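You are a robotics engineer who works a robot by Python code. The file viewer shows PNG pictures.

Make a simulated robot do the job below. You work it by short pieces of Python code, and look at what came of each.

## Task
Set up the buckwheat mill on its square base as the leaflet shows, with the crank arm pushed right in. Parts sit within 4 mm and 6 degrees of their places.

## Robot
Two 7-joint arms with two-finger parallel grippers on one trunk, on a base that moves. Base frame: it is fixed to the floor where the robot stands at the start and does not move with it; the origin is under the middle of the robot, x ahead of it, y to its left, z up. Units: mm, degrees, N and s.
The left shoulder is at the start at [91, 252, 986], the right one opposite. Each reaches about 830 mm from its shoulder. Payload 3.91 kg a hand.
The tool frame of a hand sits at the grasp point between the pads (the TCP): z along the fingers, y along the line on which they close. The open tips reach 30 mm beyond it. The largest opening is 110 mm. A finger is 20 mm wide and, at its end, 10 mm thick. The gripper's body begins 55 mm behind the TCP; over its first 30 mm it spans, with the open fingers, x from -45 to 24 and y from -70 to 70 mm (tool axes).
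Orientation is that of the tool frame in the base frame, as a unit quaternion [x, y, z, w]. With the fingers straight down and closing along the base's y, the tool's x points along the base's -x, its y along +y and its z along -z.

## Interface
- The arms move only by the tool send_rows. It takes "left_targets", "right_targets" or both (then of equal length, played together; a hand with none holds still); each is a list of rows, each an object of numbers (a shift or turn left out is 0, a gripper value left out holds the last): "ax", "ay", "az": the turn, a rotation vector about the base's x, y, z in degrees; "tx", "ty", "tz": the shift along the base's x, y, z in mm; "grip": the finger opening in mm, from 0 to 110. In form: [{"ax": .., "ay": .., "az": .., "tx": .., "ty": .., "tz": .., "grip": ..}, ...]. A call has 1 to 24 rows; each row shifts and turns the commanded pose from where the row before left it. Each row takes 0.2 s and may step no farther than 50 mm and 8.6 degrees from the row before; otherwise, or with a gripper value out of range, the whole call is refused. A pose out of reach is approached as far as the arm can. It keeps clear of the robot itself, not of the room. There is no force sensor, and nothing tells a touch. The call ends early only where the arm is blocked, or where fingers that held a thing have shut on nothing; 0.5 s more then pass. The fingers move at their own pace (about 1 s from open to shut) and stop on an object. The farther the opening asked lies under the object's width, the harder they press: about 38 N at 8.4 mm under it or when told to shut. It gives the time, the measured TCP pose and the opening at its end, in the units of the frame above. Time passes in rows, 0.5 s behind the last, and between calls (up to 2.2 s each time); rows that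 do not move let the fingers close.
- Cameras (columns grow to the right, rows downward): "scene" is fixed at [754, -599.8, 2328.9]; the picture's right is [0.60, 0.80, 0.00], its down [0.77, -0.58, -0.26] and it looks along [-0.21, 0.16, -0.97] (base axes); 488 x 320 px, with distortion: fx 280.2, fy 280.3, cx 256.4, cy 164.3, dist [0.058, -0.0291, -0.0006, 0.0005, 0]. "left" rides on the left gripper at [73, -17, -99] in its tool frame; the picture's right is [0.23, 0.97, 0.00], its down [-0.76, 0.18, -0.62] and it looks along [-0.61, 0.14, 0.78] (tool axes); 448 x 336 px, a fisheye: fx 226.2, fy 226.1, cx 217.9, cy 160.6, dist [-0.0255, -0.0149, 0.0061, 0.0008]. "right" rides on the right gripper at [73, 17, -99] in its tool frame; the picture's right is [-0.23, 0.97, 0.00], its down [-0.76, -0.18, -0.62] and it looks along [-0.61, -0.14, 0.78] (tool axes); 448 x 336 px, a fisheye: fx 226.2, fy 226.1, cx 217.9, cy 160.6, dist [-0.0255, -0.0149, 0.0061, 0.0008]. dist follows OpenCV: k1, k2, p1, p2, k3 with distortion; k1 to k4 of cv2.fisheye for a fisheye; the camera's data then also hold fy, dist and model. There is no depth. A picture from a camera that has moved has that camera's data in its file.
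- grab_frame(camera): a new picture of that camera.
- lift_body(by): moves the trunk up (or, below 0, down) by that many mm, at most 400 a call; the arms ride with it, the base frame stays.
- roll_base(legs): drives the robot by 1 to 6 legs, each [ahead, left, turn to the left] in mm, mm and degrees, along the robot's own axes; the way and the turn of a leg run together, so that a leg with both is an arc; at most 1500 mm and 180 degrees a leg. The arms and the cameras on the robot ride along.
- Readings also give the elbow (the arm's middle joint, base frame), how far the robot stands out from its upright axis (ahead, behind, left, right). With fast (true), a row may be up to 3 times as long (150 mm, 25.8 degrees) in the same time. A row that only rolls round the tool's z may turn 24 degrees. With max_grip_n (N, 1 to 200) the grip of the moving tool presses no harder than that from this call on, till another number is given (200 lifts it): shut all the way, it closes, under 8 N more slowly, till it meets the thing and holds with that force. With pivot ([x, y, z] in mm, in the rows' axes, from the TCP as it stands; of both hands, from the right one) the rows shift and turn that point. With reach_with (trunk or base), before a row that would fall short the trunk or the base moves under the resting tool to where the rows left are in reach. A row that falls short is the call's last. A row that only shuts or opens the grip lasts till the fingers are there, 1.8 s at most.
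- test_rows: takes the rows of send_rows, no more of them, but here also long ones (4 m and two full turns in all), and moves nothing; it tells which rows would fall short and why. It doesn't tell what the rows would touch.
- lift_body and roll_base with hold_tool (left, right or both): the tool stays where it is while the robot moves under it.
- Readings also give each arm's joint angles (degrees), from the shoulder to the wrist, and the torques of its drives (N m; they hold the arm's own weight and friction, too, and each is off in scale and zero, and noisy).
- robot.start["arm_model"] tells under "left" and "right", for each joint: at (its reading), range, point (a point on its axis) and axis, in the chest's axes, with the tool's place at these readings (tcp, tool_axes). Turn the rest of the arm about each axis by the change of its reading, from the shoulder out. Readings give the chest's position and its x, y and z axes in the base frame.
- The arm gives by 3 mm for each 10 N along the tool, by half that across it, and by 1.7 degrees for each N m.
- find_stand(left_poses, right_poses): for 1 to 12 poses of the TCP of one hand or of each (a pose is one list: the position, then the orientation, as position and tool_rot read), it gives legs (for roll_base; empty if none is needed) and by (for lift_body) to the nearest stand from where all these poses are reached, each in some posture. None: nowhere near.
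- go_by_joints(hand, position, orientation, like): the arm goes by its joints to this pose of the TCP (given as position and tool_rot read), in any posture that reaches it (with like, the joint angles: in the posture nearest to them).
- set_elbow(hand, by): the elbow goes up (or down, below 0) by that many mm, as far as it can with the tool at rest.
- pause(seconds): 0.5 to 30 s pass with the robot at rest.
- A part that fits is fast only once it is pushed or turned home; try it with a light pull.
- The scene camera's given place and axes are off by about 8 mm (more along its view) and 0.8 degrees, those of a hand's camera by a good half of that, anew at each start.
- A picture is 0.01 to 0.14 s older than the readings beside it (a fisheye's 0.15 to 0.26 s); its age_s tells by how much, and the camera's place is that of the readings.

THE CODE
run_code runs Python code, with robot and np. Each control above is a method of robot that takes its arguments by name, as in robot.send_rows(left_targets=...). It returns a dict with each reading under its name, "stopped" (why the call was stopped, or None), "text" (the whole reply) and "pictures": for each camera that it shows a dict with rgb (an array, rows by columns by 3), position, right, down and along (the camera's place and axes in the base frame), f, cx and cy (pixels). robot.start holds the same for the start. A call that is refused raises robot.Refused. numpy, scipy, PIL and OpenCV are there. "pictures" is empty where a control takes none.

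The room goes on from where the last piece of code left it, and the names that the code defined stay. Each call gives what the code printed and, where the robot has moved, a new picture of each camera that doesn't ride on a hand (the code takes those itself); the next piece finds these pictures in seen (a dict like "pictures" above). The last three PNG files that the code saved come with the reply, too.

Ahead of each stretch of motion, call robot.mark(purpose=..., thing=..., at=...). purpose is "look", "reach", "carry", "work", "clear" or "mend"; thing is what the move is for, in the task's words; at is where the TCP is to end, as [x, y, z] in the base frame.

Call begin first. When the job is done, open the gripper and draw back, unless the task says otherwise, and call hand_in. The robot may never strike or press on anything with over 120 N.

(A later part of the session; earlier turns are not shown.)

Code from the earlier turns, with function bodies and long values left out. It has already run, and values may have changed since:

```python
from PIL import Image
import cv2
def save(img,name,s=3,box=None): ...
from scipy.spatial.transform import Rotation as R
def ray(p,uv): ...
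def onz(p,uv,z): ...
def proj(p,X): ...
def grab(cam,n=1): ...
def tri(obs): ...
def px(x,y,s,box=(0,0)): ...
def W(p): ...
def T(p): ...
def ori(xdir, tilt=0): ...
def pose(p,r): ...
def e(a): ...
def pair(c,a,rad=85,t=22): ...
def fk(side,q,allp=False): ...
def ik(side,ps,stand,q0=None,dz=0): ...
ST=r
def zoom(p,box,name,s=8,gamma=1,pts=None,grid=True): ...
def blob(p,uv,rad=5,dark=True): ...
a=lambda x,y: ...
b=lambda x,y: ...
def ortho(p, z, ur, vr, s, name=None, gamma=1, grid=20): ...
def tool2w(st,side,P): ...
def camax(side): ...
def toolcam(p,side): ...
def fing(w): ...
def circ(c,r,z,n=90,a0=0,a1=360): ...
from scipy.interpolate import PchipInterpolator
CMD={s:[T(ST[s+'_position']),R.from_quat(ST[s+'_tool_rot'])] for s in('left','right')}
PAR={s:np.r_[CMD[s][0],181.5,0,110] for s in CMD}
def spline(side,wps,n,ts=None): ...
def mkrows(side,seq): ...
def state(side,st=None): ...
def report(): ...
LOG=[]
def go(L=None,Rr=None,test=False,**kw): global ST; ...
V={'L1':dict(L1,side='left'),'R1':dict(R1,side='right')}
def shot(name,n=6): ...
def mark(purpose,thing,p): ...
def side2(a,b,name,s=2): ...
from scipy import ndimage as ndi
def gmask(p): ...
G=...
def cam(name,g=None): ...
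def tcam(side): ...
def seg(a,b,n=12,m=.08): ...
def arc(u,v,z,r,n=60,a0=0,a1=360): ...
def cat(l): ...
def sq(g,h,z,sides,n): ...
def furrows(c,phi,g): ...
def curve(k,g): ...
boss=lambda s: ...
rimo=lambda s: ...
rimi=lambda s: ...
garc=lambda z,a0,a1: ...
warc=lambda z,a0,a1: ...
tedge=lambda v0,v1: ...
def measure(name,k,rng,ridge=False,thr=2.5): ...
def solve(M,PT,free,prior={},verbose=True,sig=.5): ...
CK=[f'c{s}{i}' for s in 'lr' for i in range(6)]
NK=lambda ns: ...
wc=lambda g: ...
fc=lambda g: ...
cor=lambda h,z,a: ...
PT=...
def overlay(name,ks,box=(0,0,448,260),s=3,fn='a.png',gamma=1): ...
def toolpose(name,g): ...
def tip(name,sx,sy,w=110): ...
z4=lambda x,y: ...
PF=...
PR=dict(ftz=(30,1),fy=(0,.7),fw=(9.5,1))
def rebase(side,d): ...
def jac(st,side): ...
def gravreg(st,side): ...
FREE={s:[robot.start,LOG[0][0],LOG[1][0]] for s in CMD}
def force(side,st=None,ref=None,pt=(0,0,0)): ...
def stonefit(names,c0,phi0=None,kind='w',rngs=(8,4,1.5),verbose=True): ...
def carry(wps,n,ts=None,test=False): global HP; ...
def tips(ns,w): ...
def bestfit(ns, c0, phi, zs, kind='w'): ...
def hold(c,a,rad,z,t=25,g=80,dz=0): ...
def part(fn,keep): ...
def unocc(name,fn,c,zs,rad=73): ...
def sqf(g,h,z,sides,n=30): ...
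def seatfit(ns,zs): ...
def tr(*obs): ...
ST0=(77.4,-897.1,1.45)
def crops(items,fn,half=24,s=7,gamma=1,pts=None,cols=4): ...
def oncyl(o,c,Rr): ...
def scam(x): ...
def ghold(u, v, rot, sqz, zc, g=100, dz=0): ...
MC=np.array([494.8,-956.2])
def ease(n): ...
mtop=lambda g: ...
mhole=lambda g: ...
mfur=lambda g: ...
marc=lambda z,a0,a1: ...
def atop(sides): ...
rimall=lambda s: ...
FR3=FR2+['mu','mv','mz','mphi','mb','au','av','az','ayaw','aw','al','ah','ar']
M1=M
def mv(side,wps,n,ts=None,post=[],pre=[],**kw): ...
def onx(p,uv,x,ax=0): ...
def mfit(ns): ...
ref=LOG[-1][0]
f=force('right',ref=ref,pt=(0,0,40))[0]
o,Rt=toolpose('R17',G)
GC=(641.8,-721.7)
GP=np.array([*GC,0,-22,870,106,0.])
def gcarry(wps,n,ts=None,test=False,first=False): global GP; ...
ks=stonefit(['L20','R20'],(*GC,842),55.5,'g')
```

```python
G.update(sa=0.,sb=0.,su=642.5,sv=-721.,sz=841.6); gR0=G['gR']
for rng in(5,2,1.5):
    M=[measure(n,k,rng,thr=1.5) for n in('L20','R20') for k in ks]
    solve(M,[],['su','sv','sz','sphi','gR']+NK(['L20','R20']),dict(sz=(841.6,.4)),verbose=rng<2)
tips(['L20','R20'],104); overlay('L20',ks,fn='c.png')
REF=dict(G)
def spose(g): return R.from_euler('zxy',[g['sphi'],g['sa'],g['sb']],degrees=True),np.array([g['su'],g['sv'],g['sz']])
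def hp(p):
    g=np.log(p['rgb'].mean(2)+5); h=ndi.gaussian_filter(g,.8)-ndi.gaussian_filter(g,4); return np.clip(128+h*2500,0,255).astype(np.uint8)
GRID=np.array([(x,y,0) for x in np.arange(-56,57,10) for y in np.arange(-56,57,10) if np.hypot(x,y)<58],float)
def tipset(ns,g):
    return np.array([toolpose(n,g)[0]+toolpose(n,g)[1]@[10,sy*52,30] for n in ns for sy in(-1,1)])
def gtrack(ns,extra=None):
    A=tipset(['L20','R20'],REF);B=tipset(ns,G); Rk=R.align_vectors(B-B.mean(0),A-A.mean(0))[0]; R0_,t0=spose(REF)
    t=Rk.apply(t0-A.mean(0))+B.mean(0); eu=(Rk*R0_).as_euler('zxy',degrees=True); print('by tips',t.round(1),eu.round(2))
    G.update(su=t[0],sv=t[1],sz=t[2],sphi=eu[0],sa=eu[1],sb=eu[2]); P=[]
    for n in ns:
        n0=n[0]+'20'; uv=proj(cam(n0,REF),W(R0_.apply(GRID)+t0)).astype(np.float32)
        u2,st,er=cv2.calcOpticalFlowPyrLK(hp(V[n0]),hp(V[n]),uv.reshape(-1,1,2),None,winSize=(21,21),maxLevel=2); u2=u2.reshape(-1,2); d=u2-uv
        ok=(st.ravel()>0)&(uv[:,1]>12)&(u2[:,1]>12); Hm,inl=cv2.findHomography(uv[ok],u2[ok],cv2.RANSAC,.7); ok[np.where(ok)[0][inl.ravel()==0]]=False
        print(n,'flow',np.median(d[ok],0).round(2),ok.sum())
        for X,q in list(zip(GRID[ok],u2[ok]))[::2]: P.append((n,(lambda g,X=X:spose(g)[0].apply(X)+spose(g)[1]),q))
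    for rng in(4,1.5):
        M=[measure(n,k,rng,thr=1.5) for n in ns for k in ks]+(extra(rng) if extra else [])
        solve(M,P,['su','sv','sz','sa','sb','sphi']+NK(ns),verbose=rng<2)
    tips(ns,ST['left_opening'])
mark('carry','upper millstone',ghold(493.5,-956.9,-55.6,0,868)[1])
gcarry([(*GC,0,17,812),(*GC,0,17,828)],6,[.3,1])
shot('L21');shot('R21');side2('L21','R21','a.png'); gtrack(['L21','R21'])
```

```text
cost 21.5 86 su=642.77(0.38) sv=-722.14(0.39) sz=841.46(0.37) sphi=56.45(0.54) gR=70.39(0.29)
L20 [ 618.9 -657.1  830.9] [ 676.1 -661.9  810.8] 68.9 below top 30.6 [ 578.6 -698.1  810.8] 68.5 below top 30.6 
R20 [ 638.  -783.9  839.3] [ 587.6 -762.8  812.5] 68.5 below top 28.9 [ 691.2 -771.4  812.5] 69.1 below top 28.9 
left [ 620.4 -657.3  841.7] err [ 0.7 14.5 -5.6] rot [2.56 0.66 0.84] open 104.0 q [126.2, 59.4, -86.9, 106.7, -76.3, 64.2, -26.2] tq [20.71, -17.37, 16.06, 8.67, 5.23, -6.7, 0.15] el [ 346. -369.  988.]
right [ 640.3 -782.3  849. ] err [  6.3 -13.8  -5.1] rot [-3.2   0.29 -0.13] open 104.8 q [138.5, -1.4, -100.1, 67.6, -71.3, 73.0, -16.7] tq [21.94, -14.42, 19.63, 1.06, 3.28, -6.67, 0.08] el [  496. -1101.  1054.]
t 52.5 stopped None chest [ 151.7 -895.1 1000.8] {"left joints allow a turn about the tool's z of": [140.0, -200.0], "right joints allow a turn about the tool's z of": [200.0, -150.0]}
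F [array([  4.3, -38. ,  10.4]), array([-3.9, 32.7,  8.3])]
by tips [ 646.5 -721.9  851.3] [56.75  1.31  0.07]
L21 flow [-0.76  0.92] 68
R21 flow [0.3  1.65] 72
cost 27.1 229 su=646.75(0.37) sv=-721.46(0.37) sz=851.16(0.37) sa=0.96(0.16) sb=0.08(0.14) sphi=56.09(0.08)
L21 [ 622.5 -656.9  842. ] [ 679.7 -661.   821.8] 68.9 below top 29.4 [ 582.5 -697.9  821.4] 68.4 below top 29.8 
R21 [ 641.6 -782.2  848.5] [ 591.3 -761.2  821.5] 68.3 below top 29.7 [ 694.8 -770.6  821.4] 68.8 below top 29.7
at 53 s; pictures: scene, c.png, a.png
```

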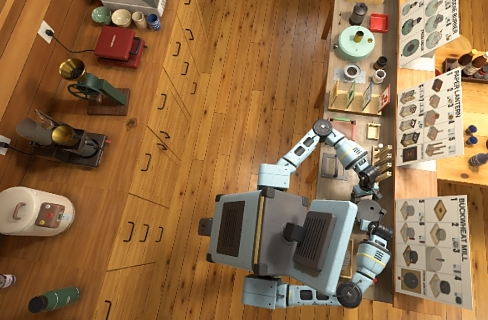

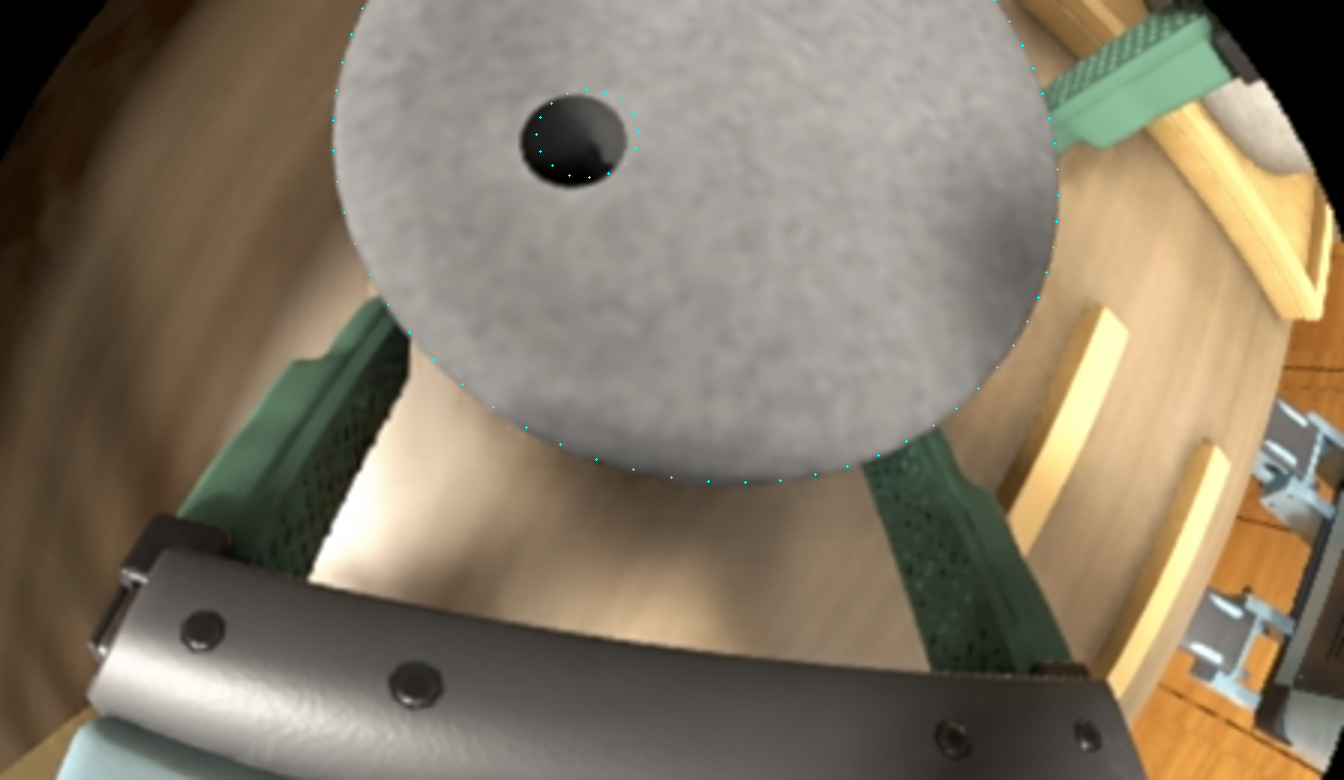

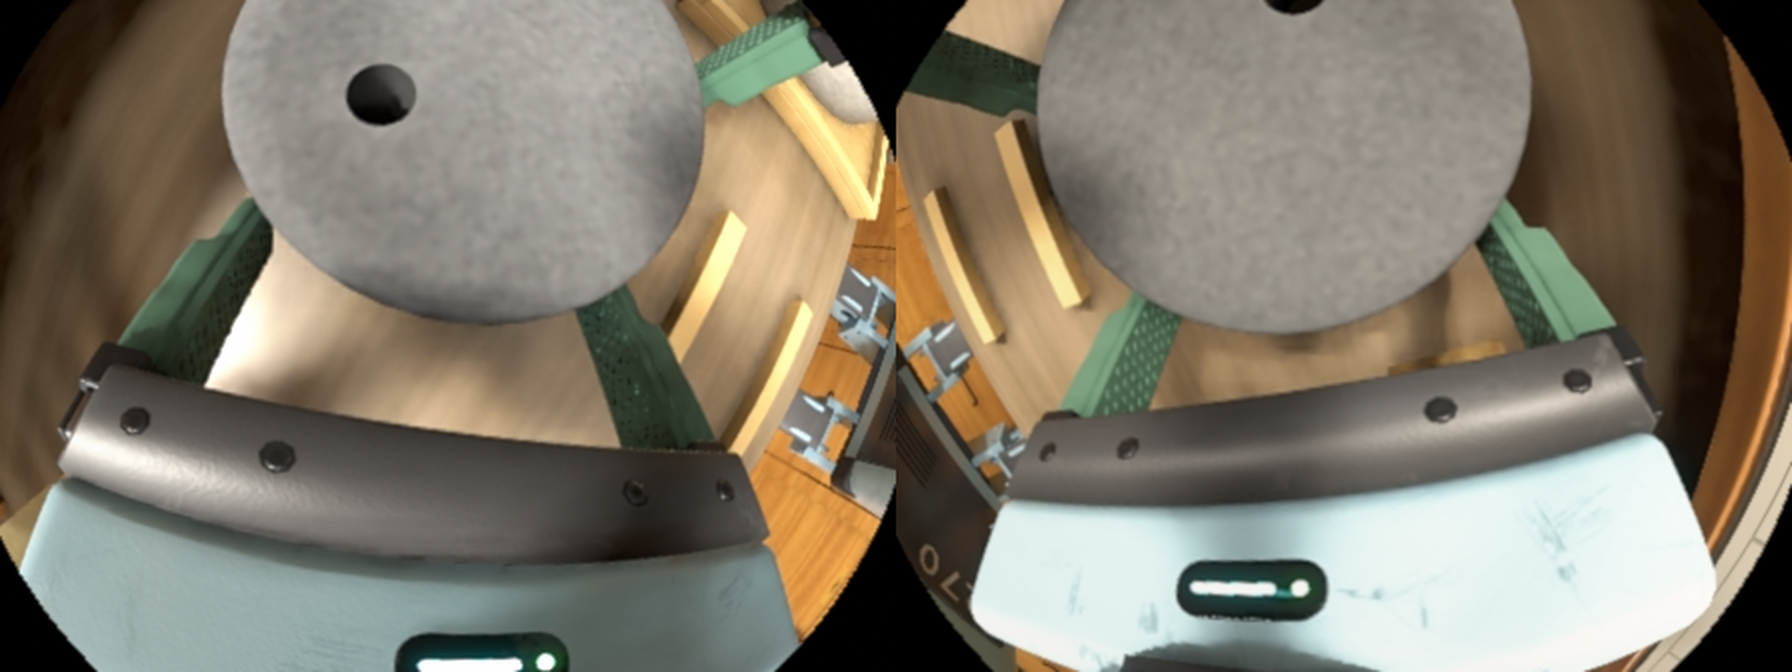

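```python
Gk=dict(G); G.update(REF); G.update(fd=30.5,sphi=55.5)
for rng in(5,2):
    solve([measure(n,k,rng,thr=1.5) for n in('L20','R20') for k in ks[1:]],[],['sphi','fd','fr'],verbose=rng<3)
REF=dict(G)
wp=[(628,-738,-3,17,862,100,2),(580,-815,-20,17,897,100,2),(492.5,-955.5,-55.6,17,898,100,1)]
t=gcarry(wp,23,[.2,.48,1],test=True); print(t)
if 'every row' in t:
    gcarry(wp,23,[.2,.48,1])
    shot('L22');shot('R22');side2('L22','R22','a.png'); gtrack(['L22','R22'])
```

```text
cost 0.3 16 sphi=56.84(0.18) fd=30.96(0.09) fr=8.64(0.07)
every row is in reach
left [ 534.  -897.4  912.7] err [12.8 11.7 -4.1] rot [ 2.35 -1.61  1.4 ] open 105.6 q [131.3, 22.3, -80.7, 96.7, -60.4, 80.3, -50.2] tq [19.84, -19.02, 15.25, 10.2, 8.28, -5.23, 0.01] el [ 478. -537. 1016.]
right [ 442.8 -983.5  920.1] err [-6.7 -8.  -4.5] rot [-2.22  2.7  -1.08] open 105.1 q [149.9, 35.3, -86.3, 135.7, -76.7, 85.4, 74.3] tq [16.1, -2.95, 13.53, -14.62, -7.69, -4.68, -0.71] el [  443. -1305.  1100.]
t 57.6 stopped None chest [ 152.7 -895.5  997.5] {"left joints allow a turn about the tool's z of": [130.0, -260.0], "right joints allow a turn about the tool's z of": [100.0, -240.0]}
F [array([-29.2, -32.4,  11.4]), array([27.9, 27.9,  8.4])]
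by tips [ 495.5 -954.7  922.7] [ 1.23 -0.13 -0.3 ]
L22 flow [-1.61  4.71] 57
R22 flow [0.51 1.54] 59
cost 35.8 219 su=496.30(0.37) sv=-954.72(0.37) sz=922.21(0.37) sa=-0.45(0.16) sb=-0.35(0.15) sphi=0.07(0.09)
L22 [ 534.6 -899.3  913.5] [ 564.8 -948.8  893. ] 68.8 below top 29.2 [ 477.4 -889.6  893. ] 67.8 below top 29.2 
R22 [ 442.8 -983.9  919.8] [ 432.2 -930.   892.2] 68.7 below top 30.0 [  482.3 -1022.9   893.3] 69.6 below top 28.9
at 58 s; pictures: scene, a.png
```

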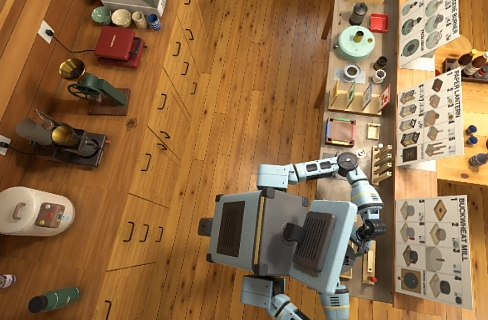

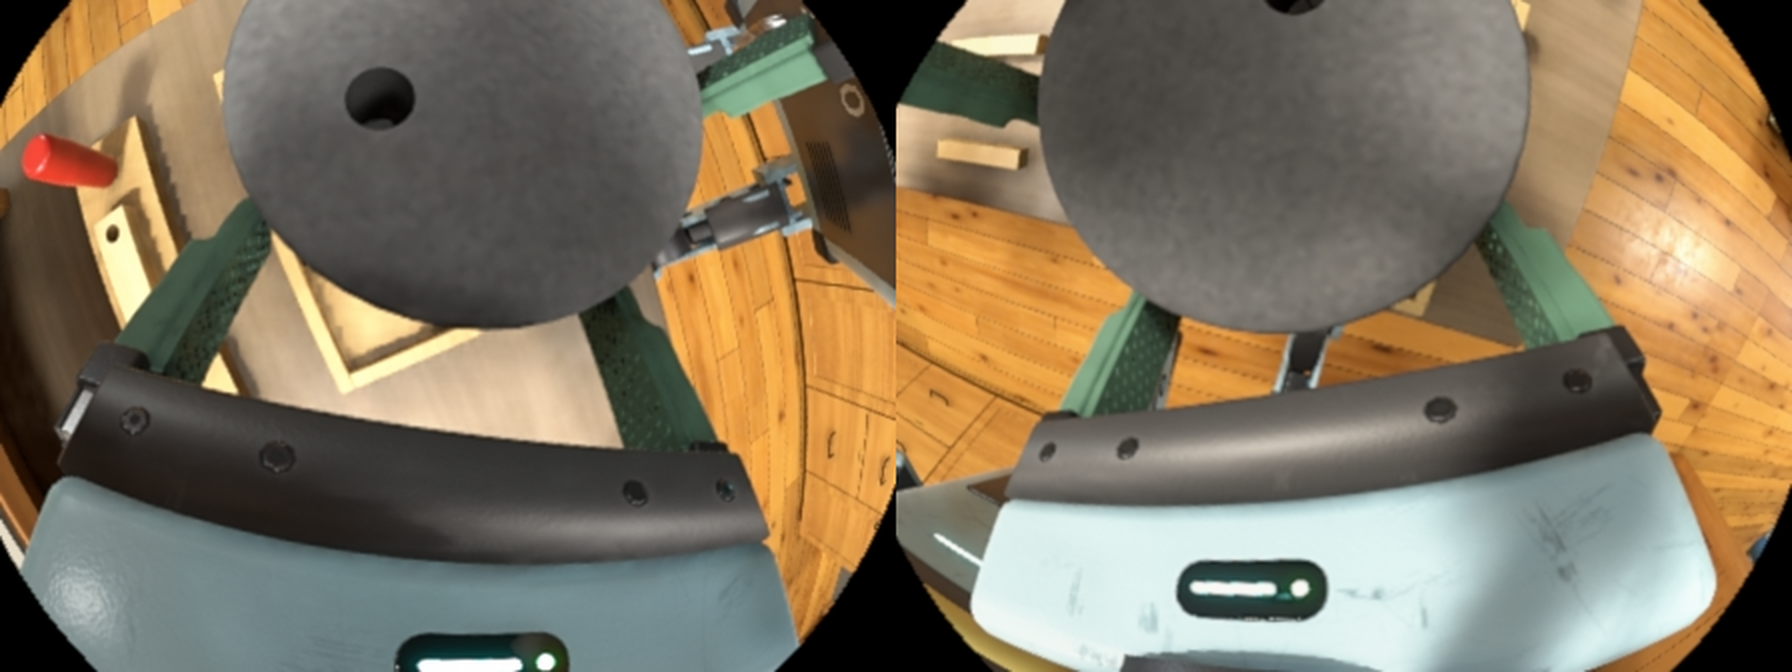

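```python
def ex(ns):
    def f(rng):
        c=(G['su'],G['sv']); zs=(G['sz'],G['sz']-50)
        return [measure(ns[0],unocc(ns[0],lambda g:sqf(g,'rh','rz','FLR',50),c,zs),2.),measure(ns[0],unocc(ns[0],lambda g:sqf(g,'ri','rz','FL',50),c,zs),2.),
                measure(ns[0],atop('RH'),2.),measure(ns[1],unocc(ns[1],lambda g:sqf(g,'rh','rz','FLNR',60),c,zs),2.),measure(ns[1],unocc(ns[1],tedge(-1130,-650),c,zs),2.)]
    return f
print([round(G[k],2) for k in('bu','bv','rz','byaw','mu','mv','mz')])
gtrack(['L22','R22'],ex(['L22','R22']))
for n in('L22','R22'): print(np.round([G[k] for k in NK([n])],2))
print('bottom',spose(G)[0].apply([0,0,-51])+spose(G)[1])
overlay('L22',ks+[rimall('FLNR'),atop('NFRH')],fn='a.png');overlay('R22',ks+[rimall('FLNR'),tedge(-1130,-650)],fn='b.png')
```

```text
[493.31, -956.21, 804.7, -0.65, 493.48, -956.93, 846.94]
by tips [ 495.1 -955.   922.7] [ 1.05  0.53 -1.03]
L22 flow [-1.61  4.71] 57
R22 flow [0.51 1.54] 59
cost 48.1 317 su=495.26(0.14) sv=-955.02(0.15) sz=922.49(0.27) sa=-0.53(0.16) sb=-0.22(0.15) sphi=0.10(0.09)
L22 [ 533.5 -899.5  913.7] [ 563.7 -949.1  893.1] 68.7 below top 29.4 [ 476.2 -889.9  893.3] 67.9 below top 29.2 
R22 [ 441.8 -984.3  920.2] [ 431.2 -930.3  892.5] 68.7 below top 30.0 [  481.3 -1023.3   893.7] 69.7 below top 28.8 
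[ 0.49 -0.59 -0.98  0.05  0.1  -0.01]
[-0.32  0.9   0.93 -0.03  0.04  0.02]
bottom [ 495.44970203 -955.4943926   871.49439778]
at 58 s; pictures: a.png, b.png
```

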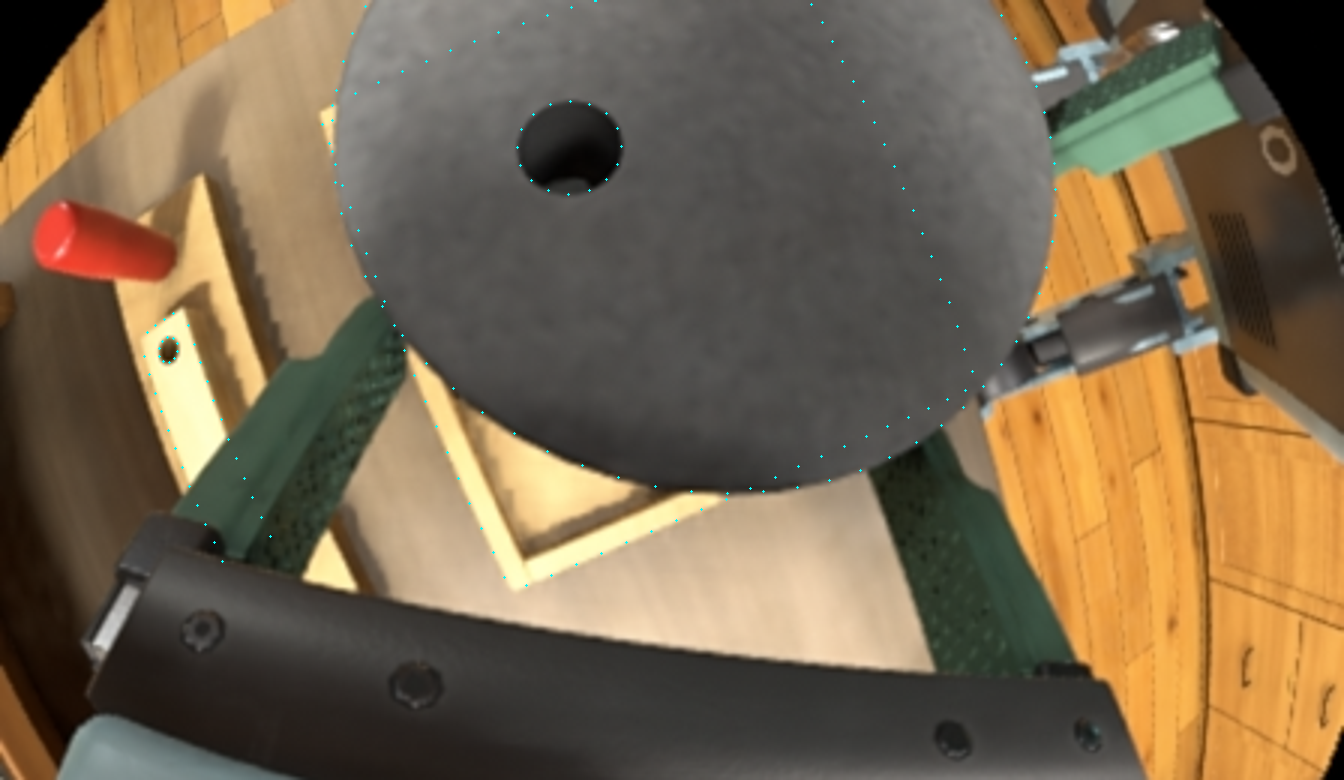

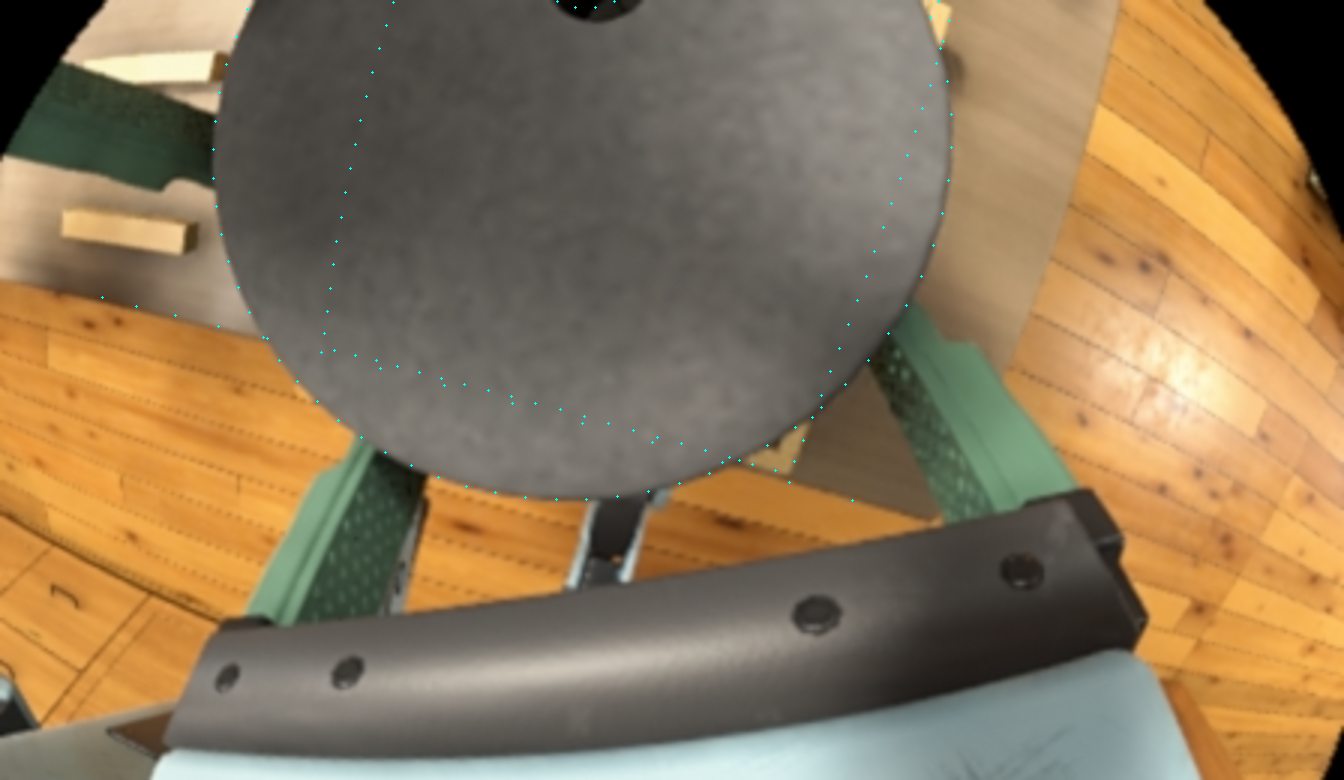

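```python
ims=[]
for n in('L1','L11','L20','R11','R19','R20'):
    im=ortho(cam(n,REF),841.6,(562,722),(-802,-642),3,None,.8,0).copy()
    for X in np.vstack([circ((642.2,-722),70,0,72),circ(np.array([642.2,-722])+28.3*e(56.4)[:2],8.5,0,16)]): cv2.circle(im,(int(round((-642-X[1])*3)),int(round((722-X[0])*3))),1,(0,255,255),-1)
    ims.append(im); print(n,T(cam(n,REF)['position']).round())
Image.fromarray(np.vstack([np.hstack(ims[:3]),np.hstack(ims[3:])])).save('a.png')
```

```text
L1 [ 434. -843. 1175.]
L11 [ 628. -634. 1009.]
L20 [ 637. -659.  948.]
R11 [ 604. -850.  985.]
R19 [ 661. -769. 1015.]
R20 [ 664. -741.  958.]
at 58 s; pictures: a.png
```

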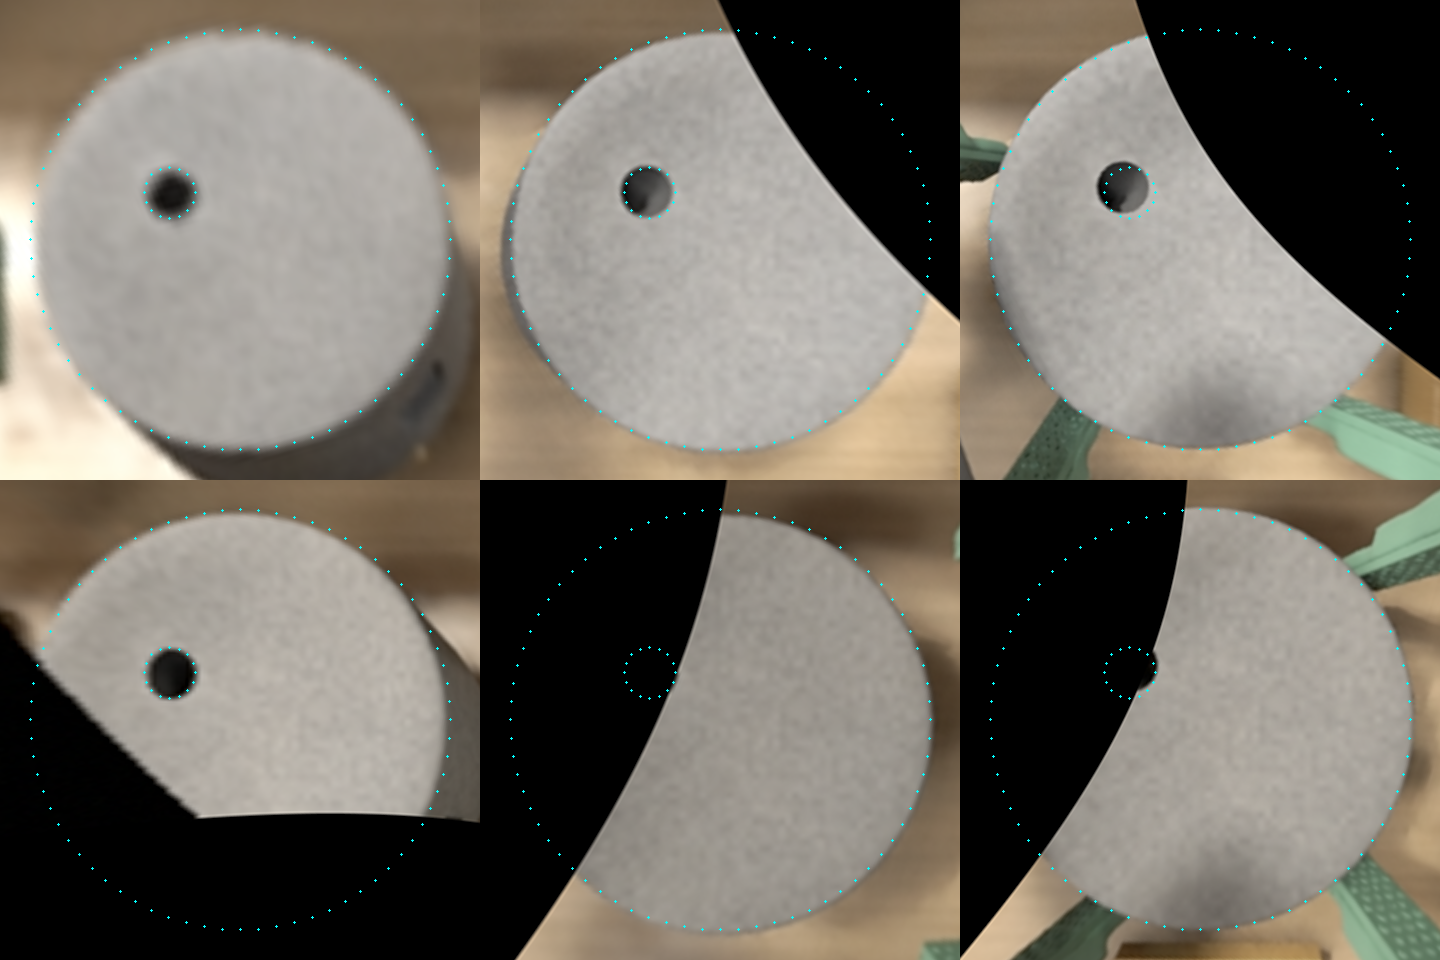

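```python
G['fd']=29.5
gcarry([(489.7,-956.7,-55.6,17,893),(489.7,-956.7,-55.6,17,884)],6,[.4,1])
wt=sum(force(s,pt=(10,0,30))[0][2] for s in CMD); print('weight',wt)
shot('L23');shot('R23'); gtrack(['L23','R23'],ex(['L23','R23']))
if wt>12 and G['sz']<911:
    gcarry([(489.7,-956.7,-55.6,17,866)],6)
    shot('L24');shot('R24'); gtrack(['L24','R24'],ex(['L24','R24'])); side2('L24','R24','a.png')
```

```text
left [ 530.3 -899.3  899.8] err [11.9 10.9 -3. ] rot [ 2.06 -1.68  1.73] open 105.6 q [130.0, 22.7, -81.3, 98.1, -61.8, 78.8, -49.8] tq [18.3, -18.01, 14.71, 10.29, 8.05, -4.94, -0.1] el [ 474. -535. 1008.]
right [ 440.  -985.2  905.3] err [-6.7 -8.5 -5.3] rot [-1.98  2.88 -0.88] open 105.1 q [148.3, 35.6, -87.4, 137.4, -79.0, 84.5, 75.4] tq [16.93, -3.37, 13.87, -14.48, -7.74, -4.27, -0.63] el [  446. -1311.  1094.]
t 59.2 stopped None chest [ 152.8 -895.6  997.4] {"left joints allow a turn about the tool's z of": [130.0, -260.0], "right joints allow a turn about the tool's z of": [100.0, -250.0]}
F [array([-28.8, -30.9,  10.5]), array([27.9, 26.8,  8.8])]
weight 19.3
by tips [ 491.1 -956.   907.9] [ 1.36  0.7  -1.12]
L23 flow [-1.86  4.05] 59
R23 flow [0.72 2.34] 59
cost 51.1 338 su=491.87(0.13) sv=-956.42(0.13) sz=907.84(0.24) sa=0.02(0.15) sb=-0.88(0.16) sphi=0.30(0.09)
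L23 [ 530.2 -900.5  899.8] [ 560.6 -950.   879.5] 69.0 below top 28.3 [ 473.  -891.   879.3] 68.1 below top 28.5 
R23 [ 438.9 -985.7  905. ] [ 428.  -931.7  877.5] 68.5 below top 30.3 [  478.5 -1024.4   878.2] 69.3 below top 29.6 
left [ 531.2 -899.3  888.8] err [12.7 10.9  4. ] rot [ 1.98 -0.74  1.69] open 105.8 q [129.3, 22.9, -82.6, 97.9, -61.4, 77.7, -50.8] tq [13.8, -17.85, 10.52, 11.52, 6.59, -3.67, -0.36] el [ 475. -531. 1004.]
right [ 439.1 -986.1  894.9] err [-7.5 -9.4  2.3] rot [-1.48  2.24 -0.96] open 105.2 q [147.1, 35.9, -88.1, 138.6, -81.6, 83.7, 76.4] tq [12.47, -4.95, 8.03, -11.6, -6.97, -4.14, -0.53] el [  448. -1312.  1085.]
t 60.7 stopped None chest [ 150.1 -895.   997.4] {"left joints allow a turn about the tool's z of": [130.0, -260.0], "right joints allow a turn about the tool's z of": [100.0, -250.0]}
F [array([-28. , -29.8,  -1.4]), array([ 29.1,  28.3, -12.1])]
by tips [ 492.3 -956.6  898.4] [ 1.17  0.69 -0.53]
L24 flow [-1.71  4.2 ] 59
R24 flow [0.51 0.69] 60
cost 60.1 371 su=492.00(0.12) sv=-956.24(0.12) sz=898.26(0.22) sa=-0.16(0.16) sb=0.32(0.15) sphi=0.31(0.08)
L24 [ 529.9 -900.4  889.2] [ 560.1 -950.   868.4] 68.4 below top 29.9 [ 472.2 -891.   869.7] 68.2 below top 28.6 
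R24 [ 438.2 -985.8  896.2] [ 427.7 -931.5  869. ] 68.9 below top 29.3 [  478.1 -1024.5   869.6] 69.6 below top 28.7
at 61 s; pictures: scene, a.png
```

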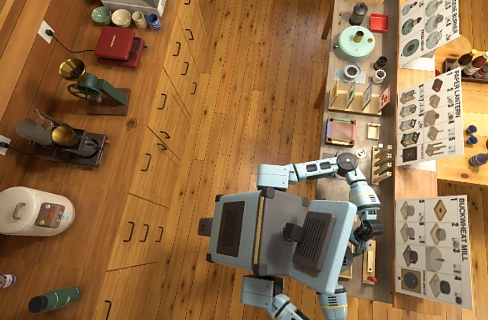

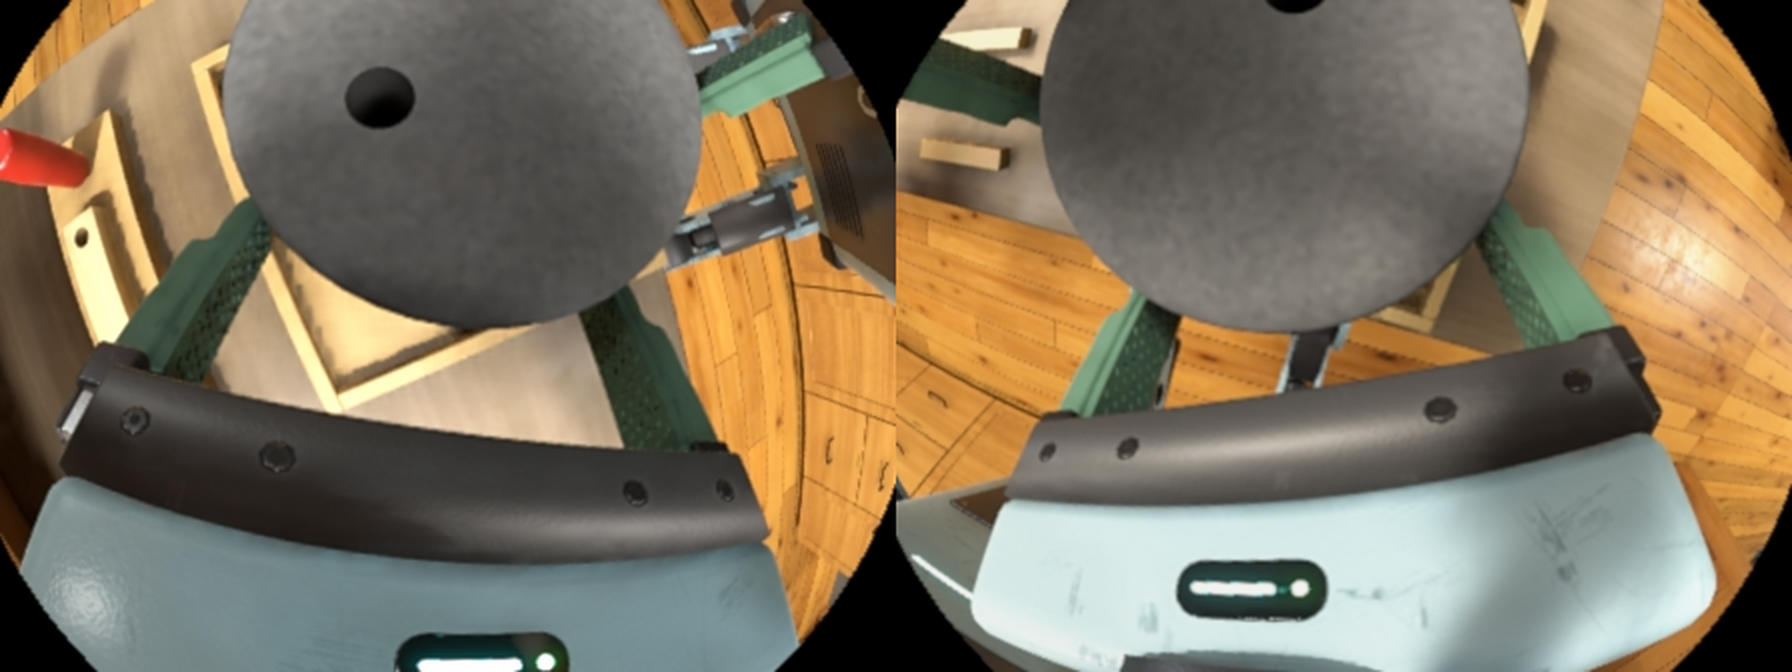

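```python
SEAT=dict(G)
rel=[ghold(491.5,-956.5,-55.8,-1,869,106,0),ghold(492,-956.4,-55.8,-6,882,110),ghold(492,-956.4,-55.8,-9,918,110)]
print(rel[-1])
Lw=[h[0] for h in rel]+[[620,-925,925,255,35,70],[673.4,-974,868,269.6,35,44],[673.4,-974,829.5,269.6,35,44],[673.4,-974,880,269.6,35,44],[560,-860,930,260,35,44],[380,-860,905,225,35,44],[345,-930,900,190,35,44],[350,-955,899.5,179,35,44],[397,-955,899.5,179,35,44],[397,-955,930,179,35,44],[420,-840,930,250,35,44]]
Rw=[h[1] for h in rel]+[[450,-1080,925,85,38,60]]*(len(Lw)-3)
Rw2=[[669,-1100,880,90,40,50],[669,-1050,860,90,40,50],[669,-1050,900,90,40,50],[480,-1080,960,90,40,50],[376,-966,965,90,40,50],[376,-966,943,90,40,50]]
print(go(Lw+[Lw[-1]]*len(Rw2),Rw+Rw2,test=True))
Hm=cv2.getPerspectiveTransform(np.float32([(865,675),(1088,668),(1043,866),(832,866)]),np.float32([(95,95),(95,-95),(-95,-95),(-95,95)]))
print(cv2.perspectiveTransform(np.float32([[(931,888),(961,740)]]),Hm))
for w in Rw2[-2:]: print(*ik('right',pose(w[:3],ori(*w[3:5])),ST0))
```

```text
[array([ 538.83531645, -891.4612322 ,  937.27919814,  234.2       ,   34.        ,  110.        ]), array([ 428.37992219, -991.95605968,  944.08147732,   29.2       ,   16.        ,  110.        ])]
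right hand would fall short: row 19, 20 (row 19: joint 4 at its end (1 is at the shoulder); short by 19.0 mm and 0.0 degrees; the last pose is in reach with the trunk moved by 200.0 mm; with reach_with the robot looks for a place from which the rows are in reach)
[[[-117.70773       0.27365613]
  [  30.229258     -0.1426308 ]]]
[129.  48. -59. 144. -68.  69.  12.] 7.7 [  418. -1373.  1010.]
[127.  49. -63. 144. -70.  67.   9.] 15.4 [  417. -1374.  1002.]
at 61 s; pictures: scene
```

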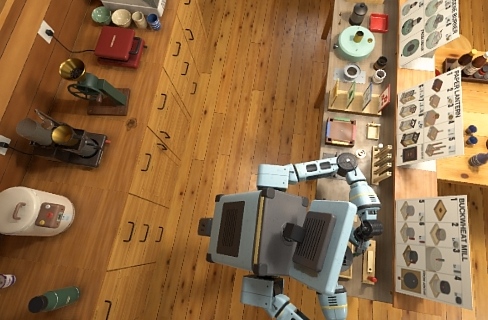

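```python
mark('clear','upper millstone',rel[-1][1])
go(spline('left',[h[0] for h in rel],7,[.4,.62,1]),spline('right',[h[1] for h in rel],7,[.4,.62,1]))
for s in CMD: FREE[s].append(LOG[-1][0])
shot('L25');shot('R25')
mark('reach','crank arm',[673.4,-974,829.5])
go(spline('left',[[615,-925,925,255,35,70],[672.5,-974,858,269.6,35,42]],11,[.5,1]),spline('right',[[435,-1040,945,55,26,85],[450,-1085,920,85,40,60]],11,[.5,1]))
for s in CMD: FREE[s].append(LOG[-1][0])
shot('L26');shot('R26');side2('L25','R25','a.png');side2('L26','R26','b.png')
```

```text
left [ 539.  -892.2  938. ] err [ 0.2 -0.8  0.7] rot [ 0.03 -0.1   0.17] open 109.8 q [131.9, 22.6, -78.4, 93.5, -56.6, 83.0, -53.5] tq [18.15, -0.44, 8.55, 0.32, 0.4, -0.2, -0.03] el [ 472. -534. 1024.]
right [ 428.6 -991.4  946.6] err [0.2 0.6 2.5] rot [-0.12 -0.1  -0.21] open 109.7 q [152.7, 38.1, -82.4, 138.3, -74.1, 85.6, 74.7] tq [10.9, -1.45, 5.69, -4.05, -0.38, -0.07, -0.03] el [  428. -1320.  1115.]
t 62.5 stopped None chest [ 150.9 -895.1  997.4] {"left joints allow a turn about the tool's z of": [120.0, -260.0], "right joints allow a turn about the tool's z of": [100.0, -130.0]}
left [ 673.  -974.2  858.9] err [ 0.5 -0.2  0.9] rot [-0.13 -0.14  0.02] open 41.1 q [128.4, 8.3, -87.7, 69.5, -70.2, 63.2, -34.7] tq [20.15, -0.1, 8.4, 0.93, 0.23, -0.32, -0.03] el [ 493. -618.  996.]
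right [  450.6 -1085.2   920.7] err [ 0.6 -0.2  0.7] rot [ 0.1  -0.21 -0.35] open 59.2 q [128.6, 77.7, -73.9, 138.6, -61.4, 64.1, -22.9] tq [8.85, -0.94, 6.59, -1.7, 0.09, -0.49, -0.02] el [  280. -1465.   996.]
t 65.3 stopped None chest [ 151.1 -895.   997.2] {"left joints allow a turn about the tool's z of": [140.0, -250.0], "right joints allow a turn about the tool's z of": [190.0, -150.0]}
at 65 s; pictures: scene, a.png, b.png
```

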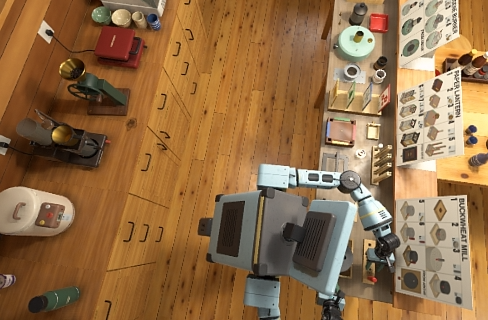

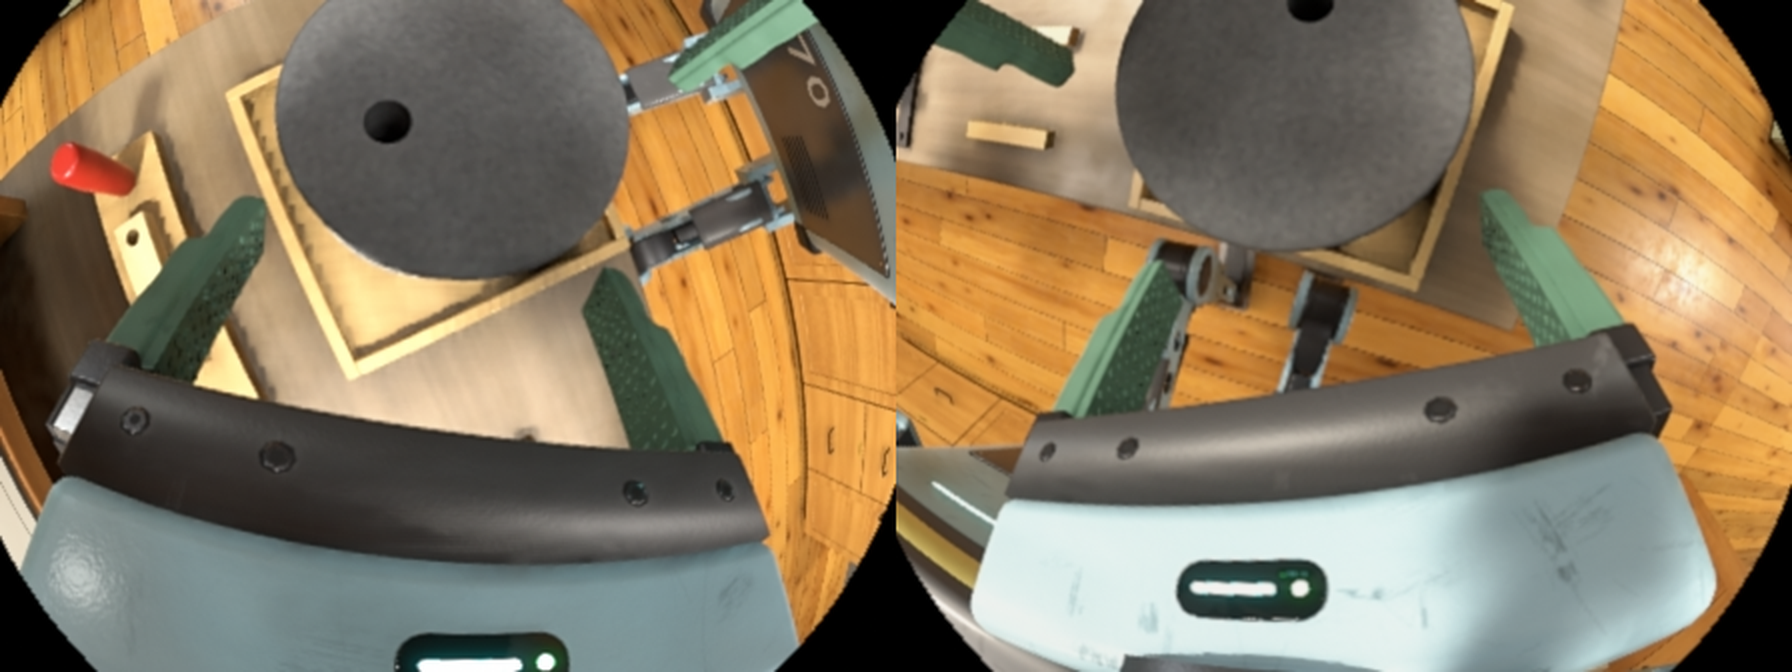

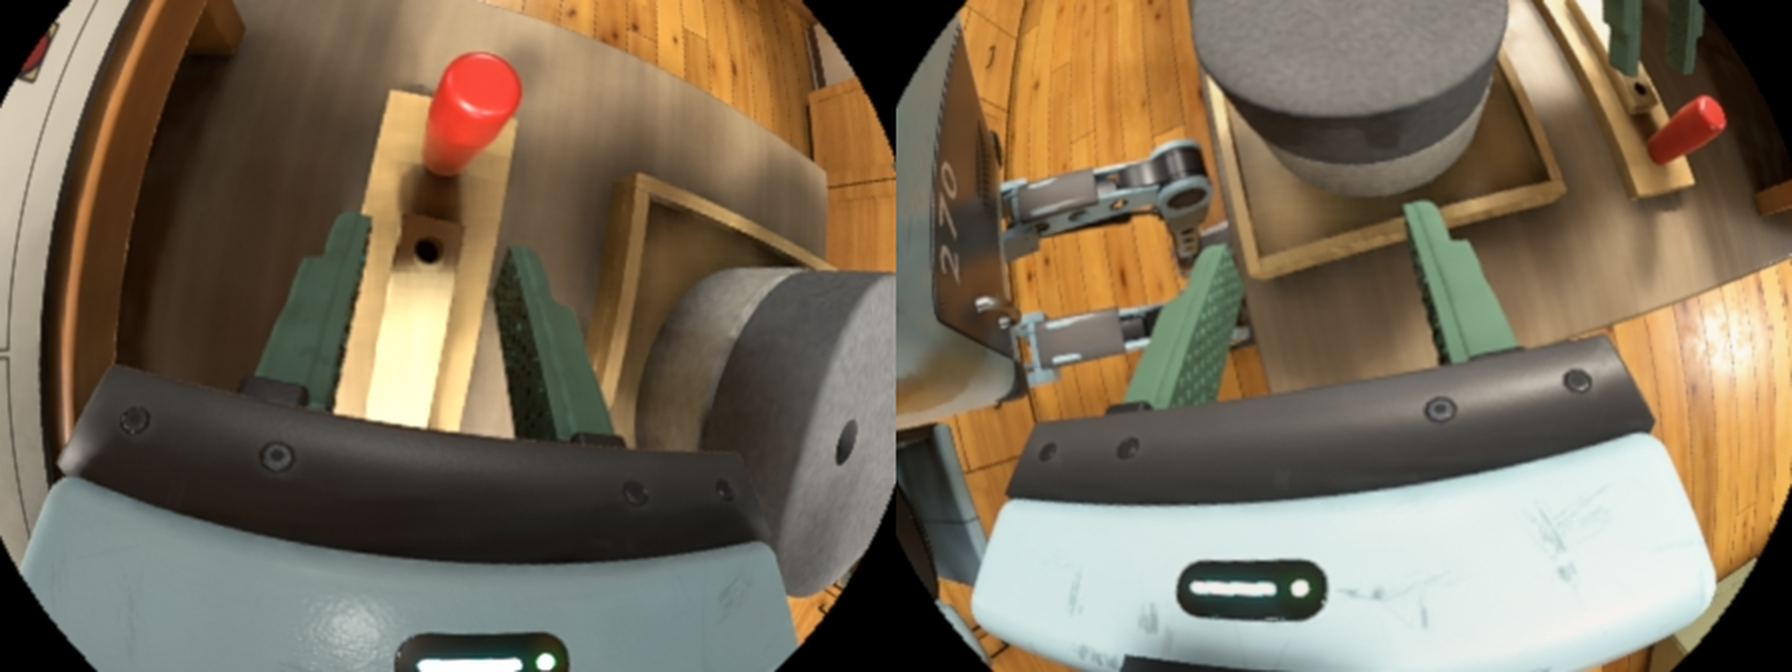

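```python
G.update(gR=69.3,fd=28.3,fr=8.45,tu2=492.5,tv2=-956.4,tz2=898,tphi=0,ti=847.3,SR=70,ab=797.6)
ttop=lambda g:arc(g['tu2'],g['tv2'],g['tz2'],g['gR']); tfeed=lambda g:arc(g['tu2']+g['fd']*e(g['tphi'])[0],g['tv2']+g['fd']*e(g['tphi'])[1],g['tz2'],g['fr'],12)
tarc=lambda z,a0,a1,r='gR':(lambda g:arc(g['tu2'],g['tv2'],g[z],g[r],int((a1-a0)/5),a0,a1))
SP4=[('L25',tarc('tz2',80,360)),('L25',tfeed),('R25',ttop),('R25',tfeed),('L26',ttop),('L26',tfeed),('R26',ttop),('R26',tarc('ti',-160,-50)),('L26',tarc('ti',-60,20)),
 ('L26',atop('NFRH')),('R26',atop('RH')),('L25',atop('RH')),('L22',atop('RH'))]+[(n,unocc(n,rimall(s),MC,(898,870,848,820,800))) for n,s in(('L25','FLR'),('R25','NR'),('R26','FN'),('L26','R'))]
SP4+=[(n,k) for n in('R14','R18') for k in(mtop,unocc(n,rimall('FLN'),MC,(848,800)),atop('NRH'))]
FR4=FR3+['tu2','tv2','tz2','tphi','ti']
for rng in(3,1.5):
    M=M1+[measure(n,k,rng,thr=1.5) for n,k in SP4]+[measure(n,mfur,rng,True) for n in('R14','R18')]
    solve(M,PT[:8]+PF,CK+NK(sorted({m[0] for m in M}))+FR4,PR,verbose=rng<2)
M2=M; G2=dict(G)
print(toolpose('L26',G)[0],CMD['left'][0])
overlay('L26',[atop('NFRLH'),ttop,tfeed,tarc('ti',-70,30),rimall('FR')],(150,20,448,310),4,'a.png',.8)
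overlay('R26',[atop('NFRLH'),ttop,tfeed,tarc('ti',-180,0),rimall('FRN')],(130,0,448,150),4,'b.png',.8)
```

```text
cost 460.6 2732 cl0=-0.00(0.24) cl1=-0.91(0.31) cl2=5.72(0.58) cl3=-0.38(0.07) cl4=-0.03(0.05) cl5=0.34(0.05) cr0=5.39(0.23) cr1=3.40(0.30) cr2=-3.90(0.56) cr3=-0.23(0.05) cr4=-0.15(0.05) cr5=0.08(0.05) wu=471.08(0.22) wv=-720.57(0.21) wz=843.07(0.60) wR=69.37(0.09) wr=6.12(0.05) gu=641.88(0.27) gv=-721.66(0.24) gz=841.06(0.63) gR=69.35(0.08) fa=56.61(0.38) fd=28.48(0.17) fr=8.27(0.10) bu=493.74(0.21) bv=-956.09(0.20) bz=797.49(0.91) bh=21.09(0.19) rz=804.20(0.65) rh=95.22(0.14) ri=87.09(0.17) byaw=-0.67(0.06) tu=385.23(0.36) tz=774.84(1.38) tyaw=-0.76(0.07) phi=19.54(0.11) d0=3.86(0.07) dd=11.08(0.03) ftz=28.67(0.43) fw=9.35(0.19) fy=0.66(0.26) wb=791.73(0.81) gb=790.67(0.72) mu=493.84(0.20) mv=-956.96(0.20) mz=846.77(0.60) mphi=-0.52(0.11) mb=796.93(0.77) au=673.83(0.30) av=-958.04(0.27) az=810.58(0.64) ayaw=-0.44(0.15) aw=12.12(0.09) al=49.91(0.14) ah=38.17(0.17) ar=4.70(0.08) tu2=492.30(0.22) tv2=-956.71(0.22) tz2=899.70(0.61) tphi=-2.79(0.49) ti=849.32(0.68)
[ 673.08409307 -975.99039691  859.66977578] [ 672.5 -974.   858. ]
at 65 s; pictures: a.png, b.png
```

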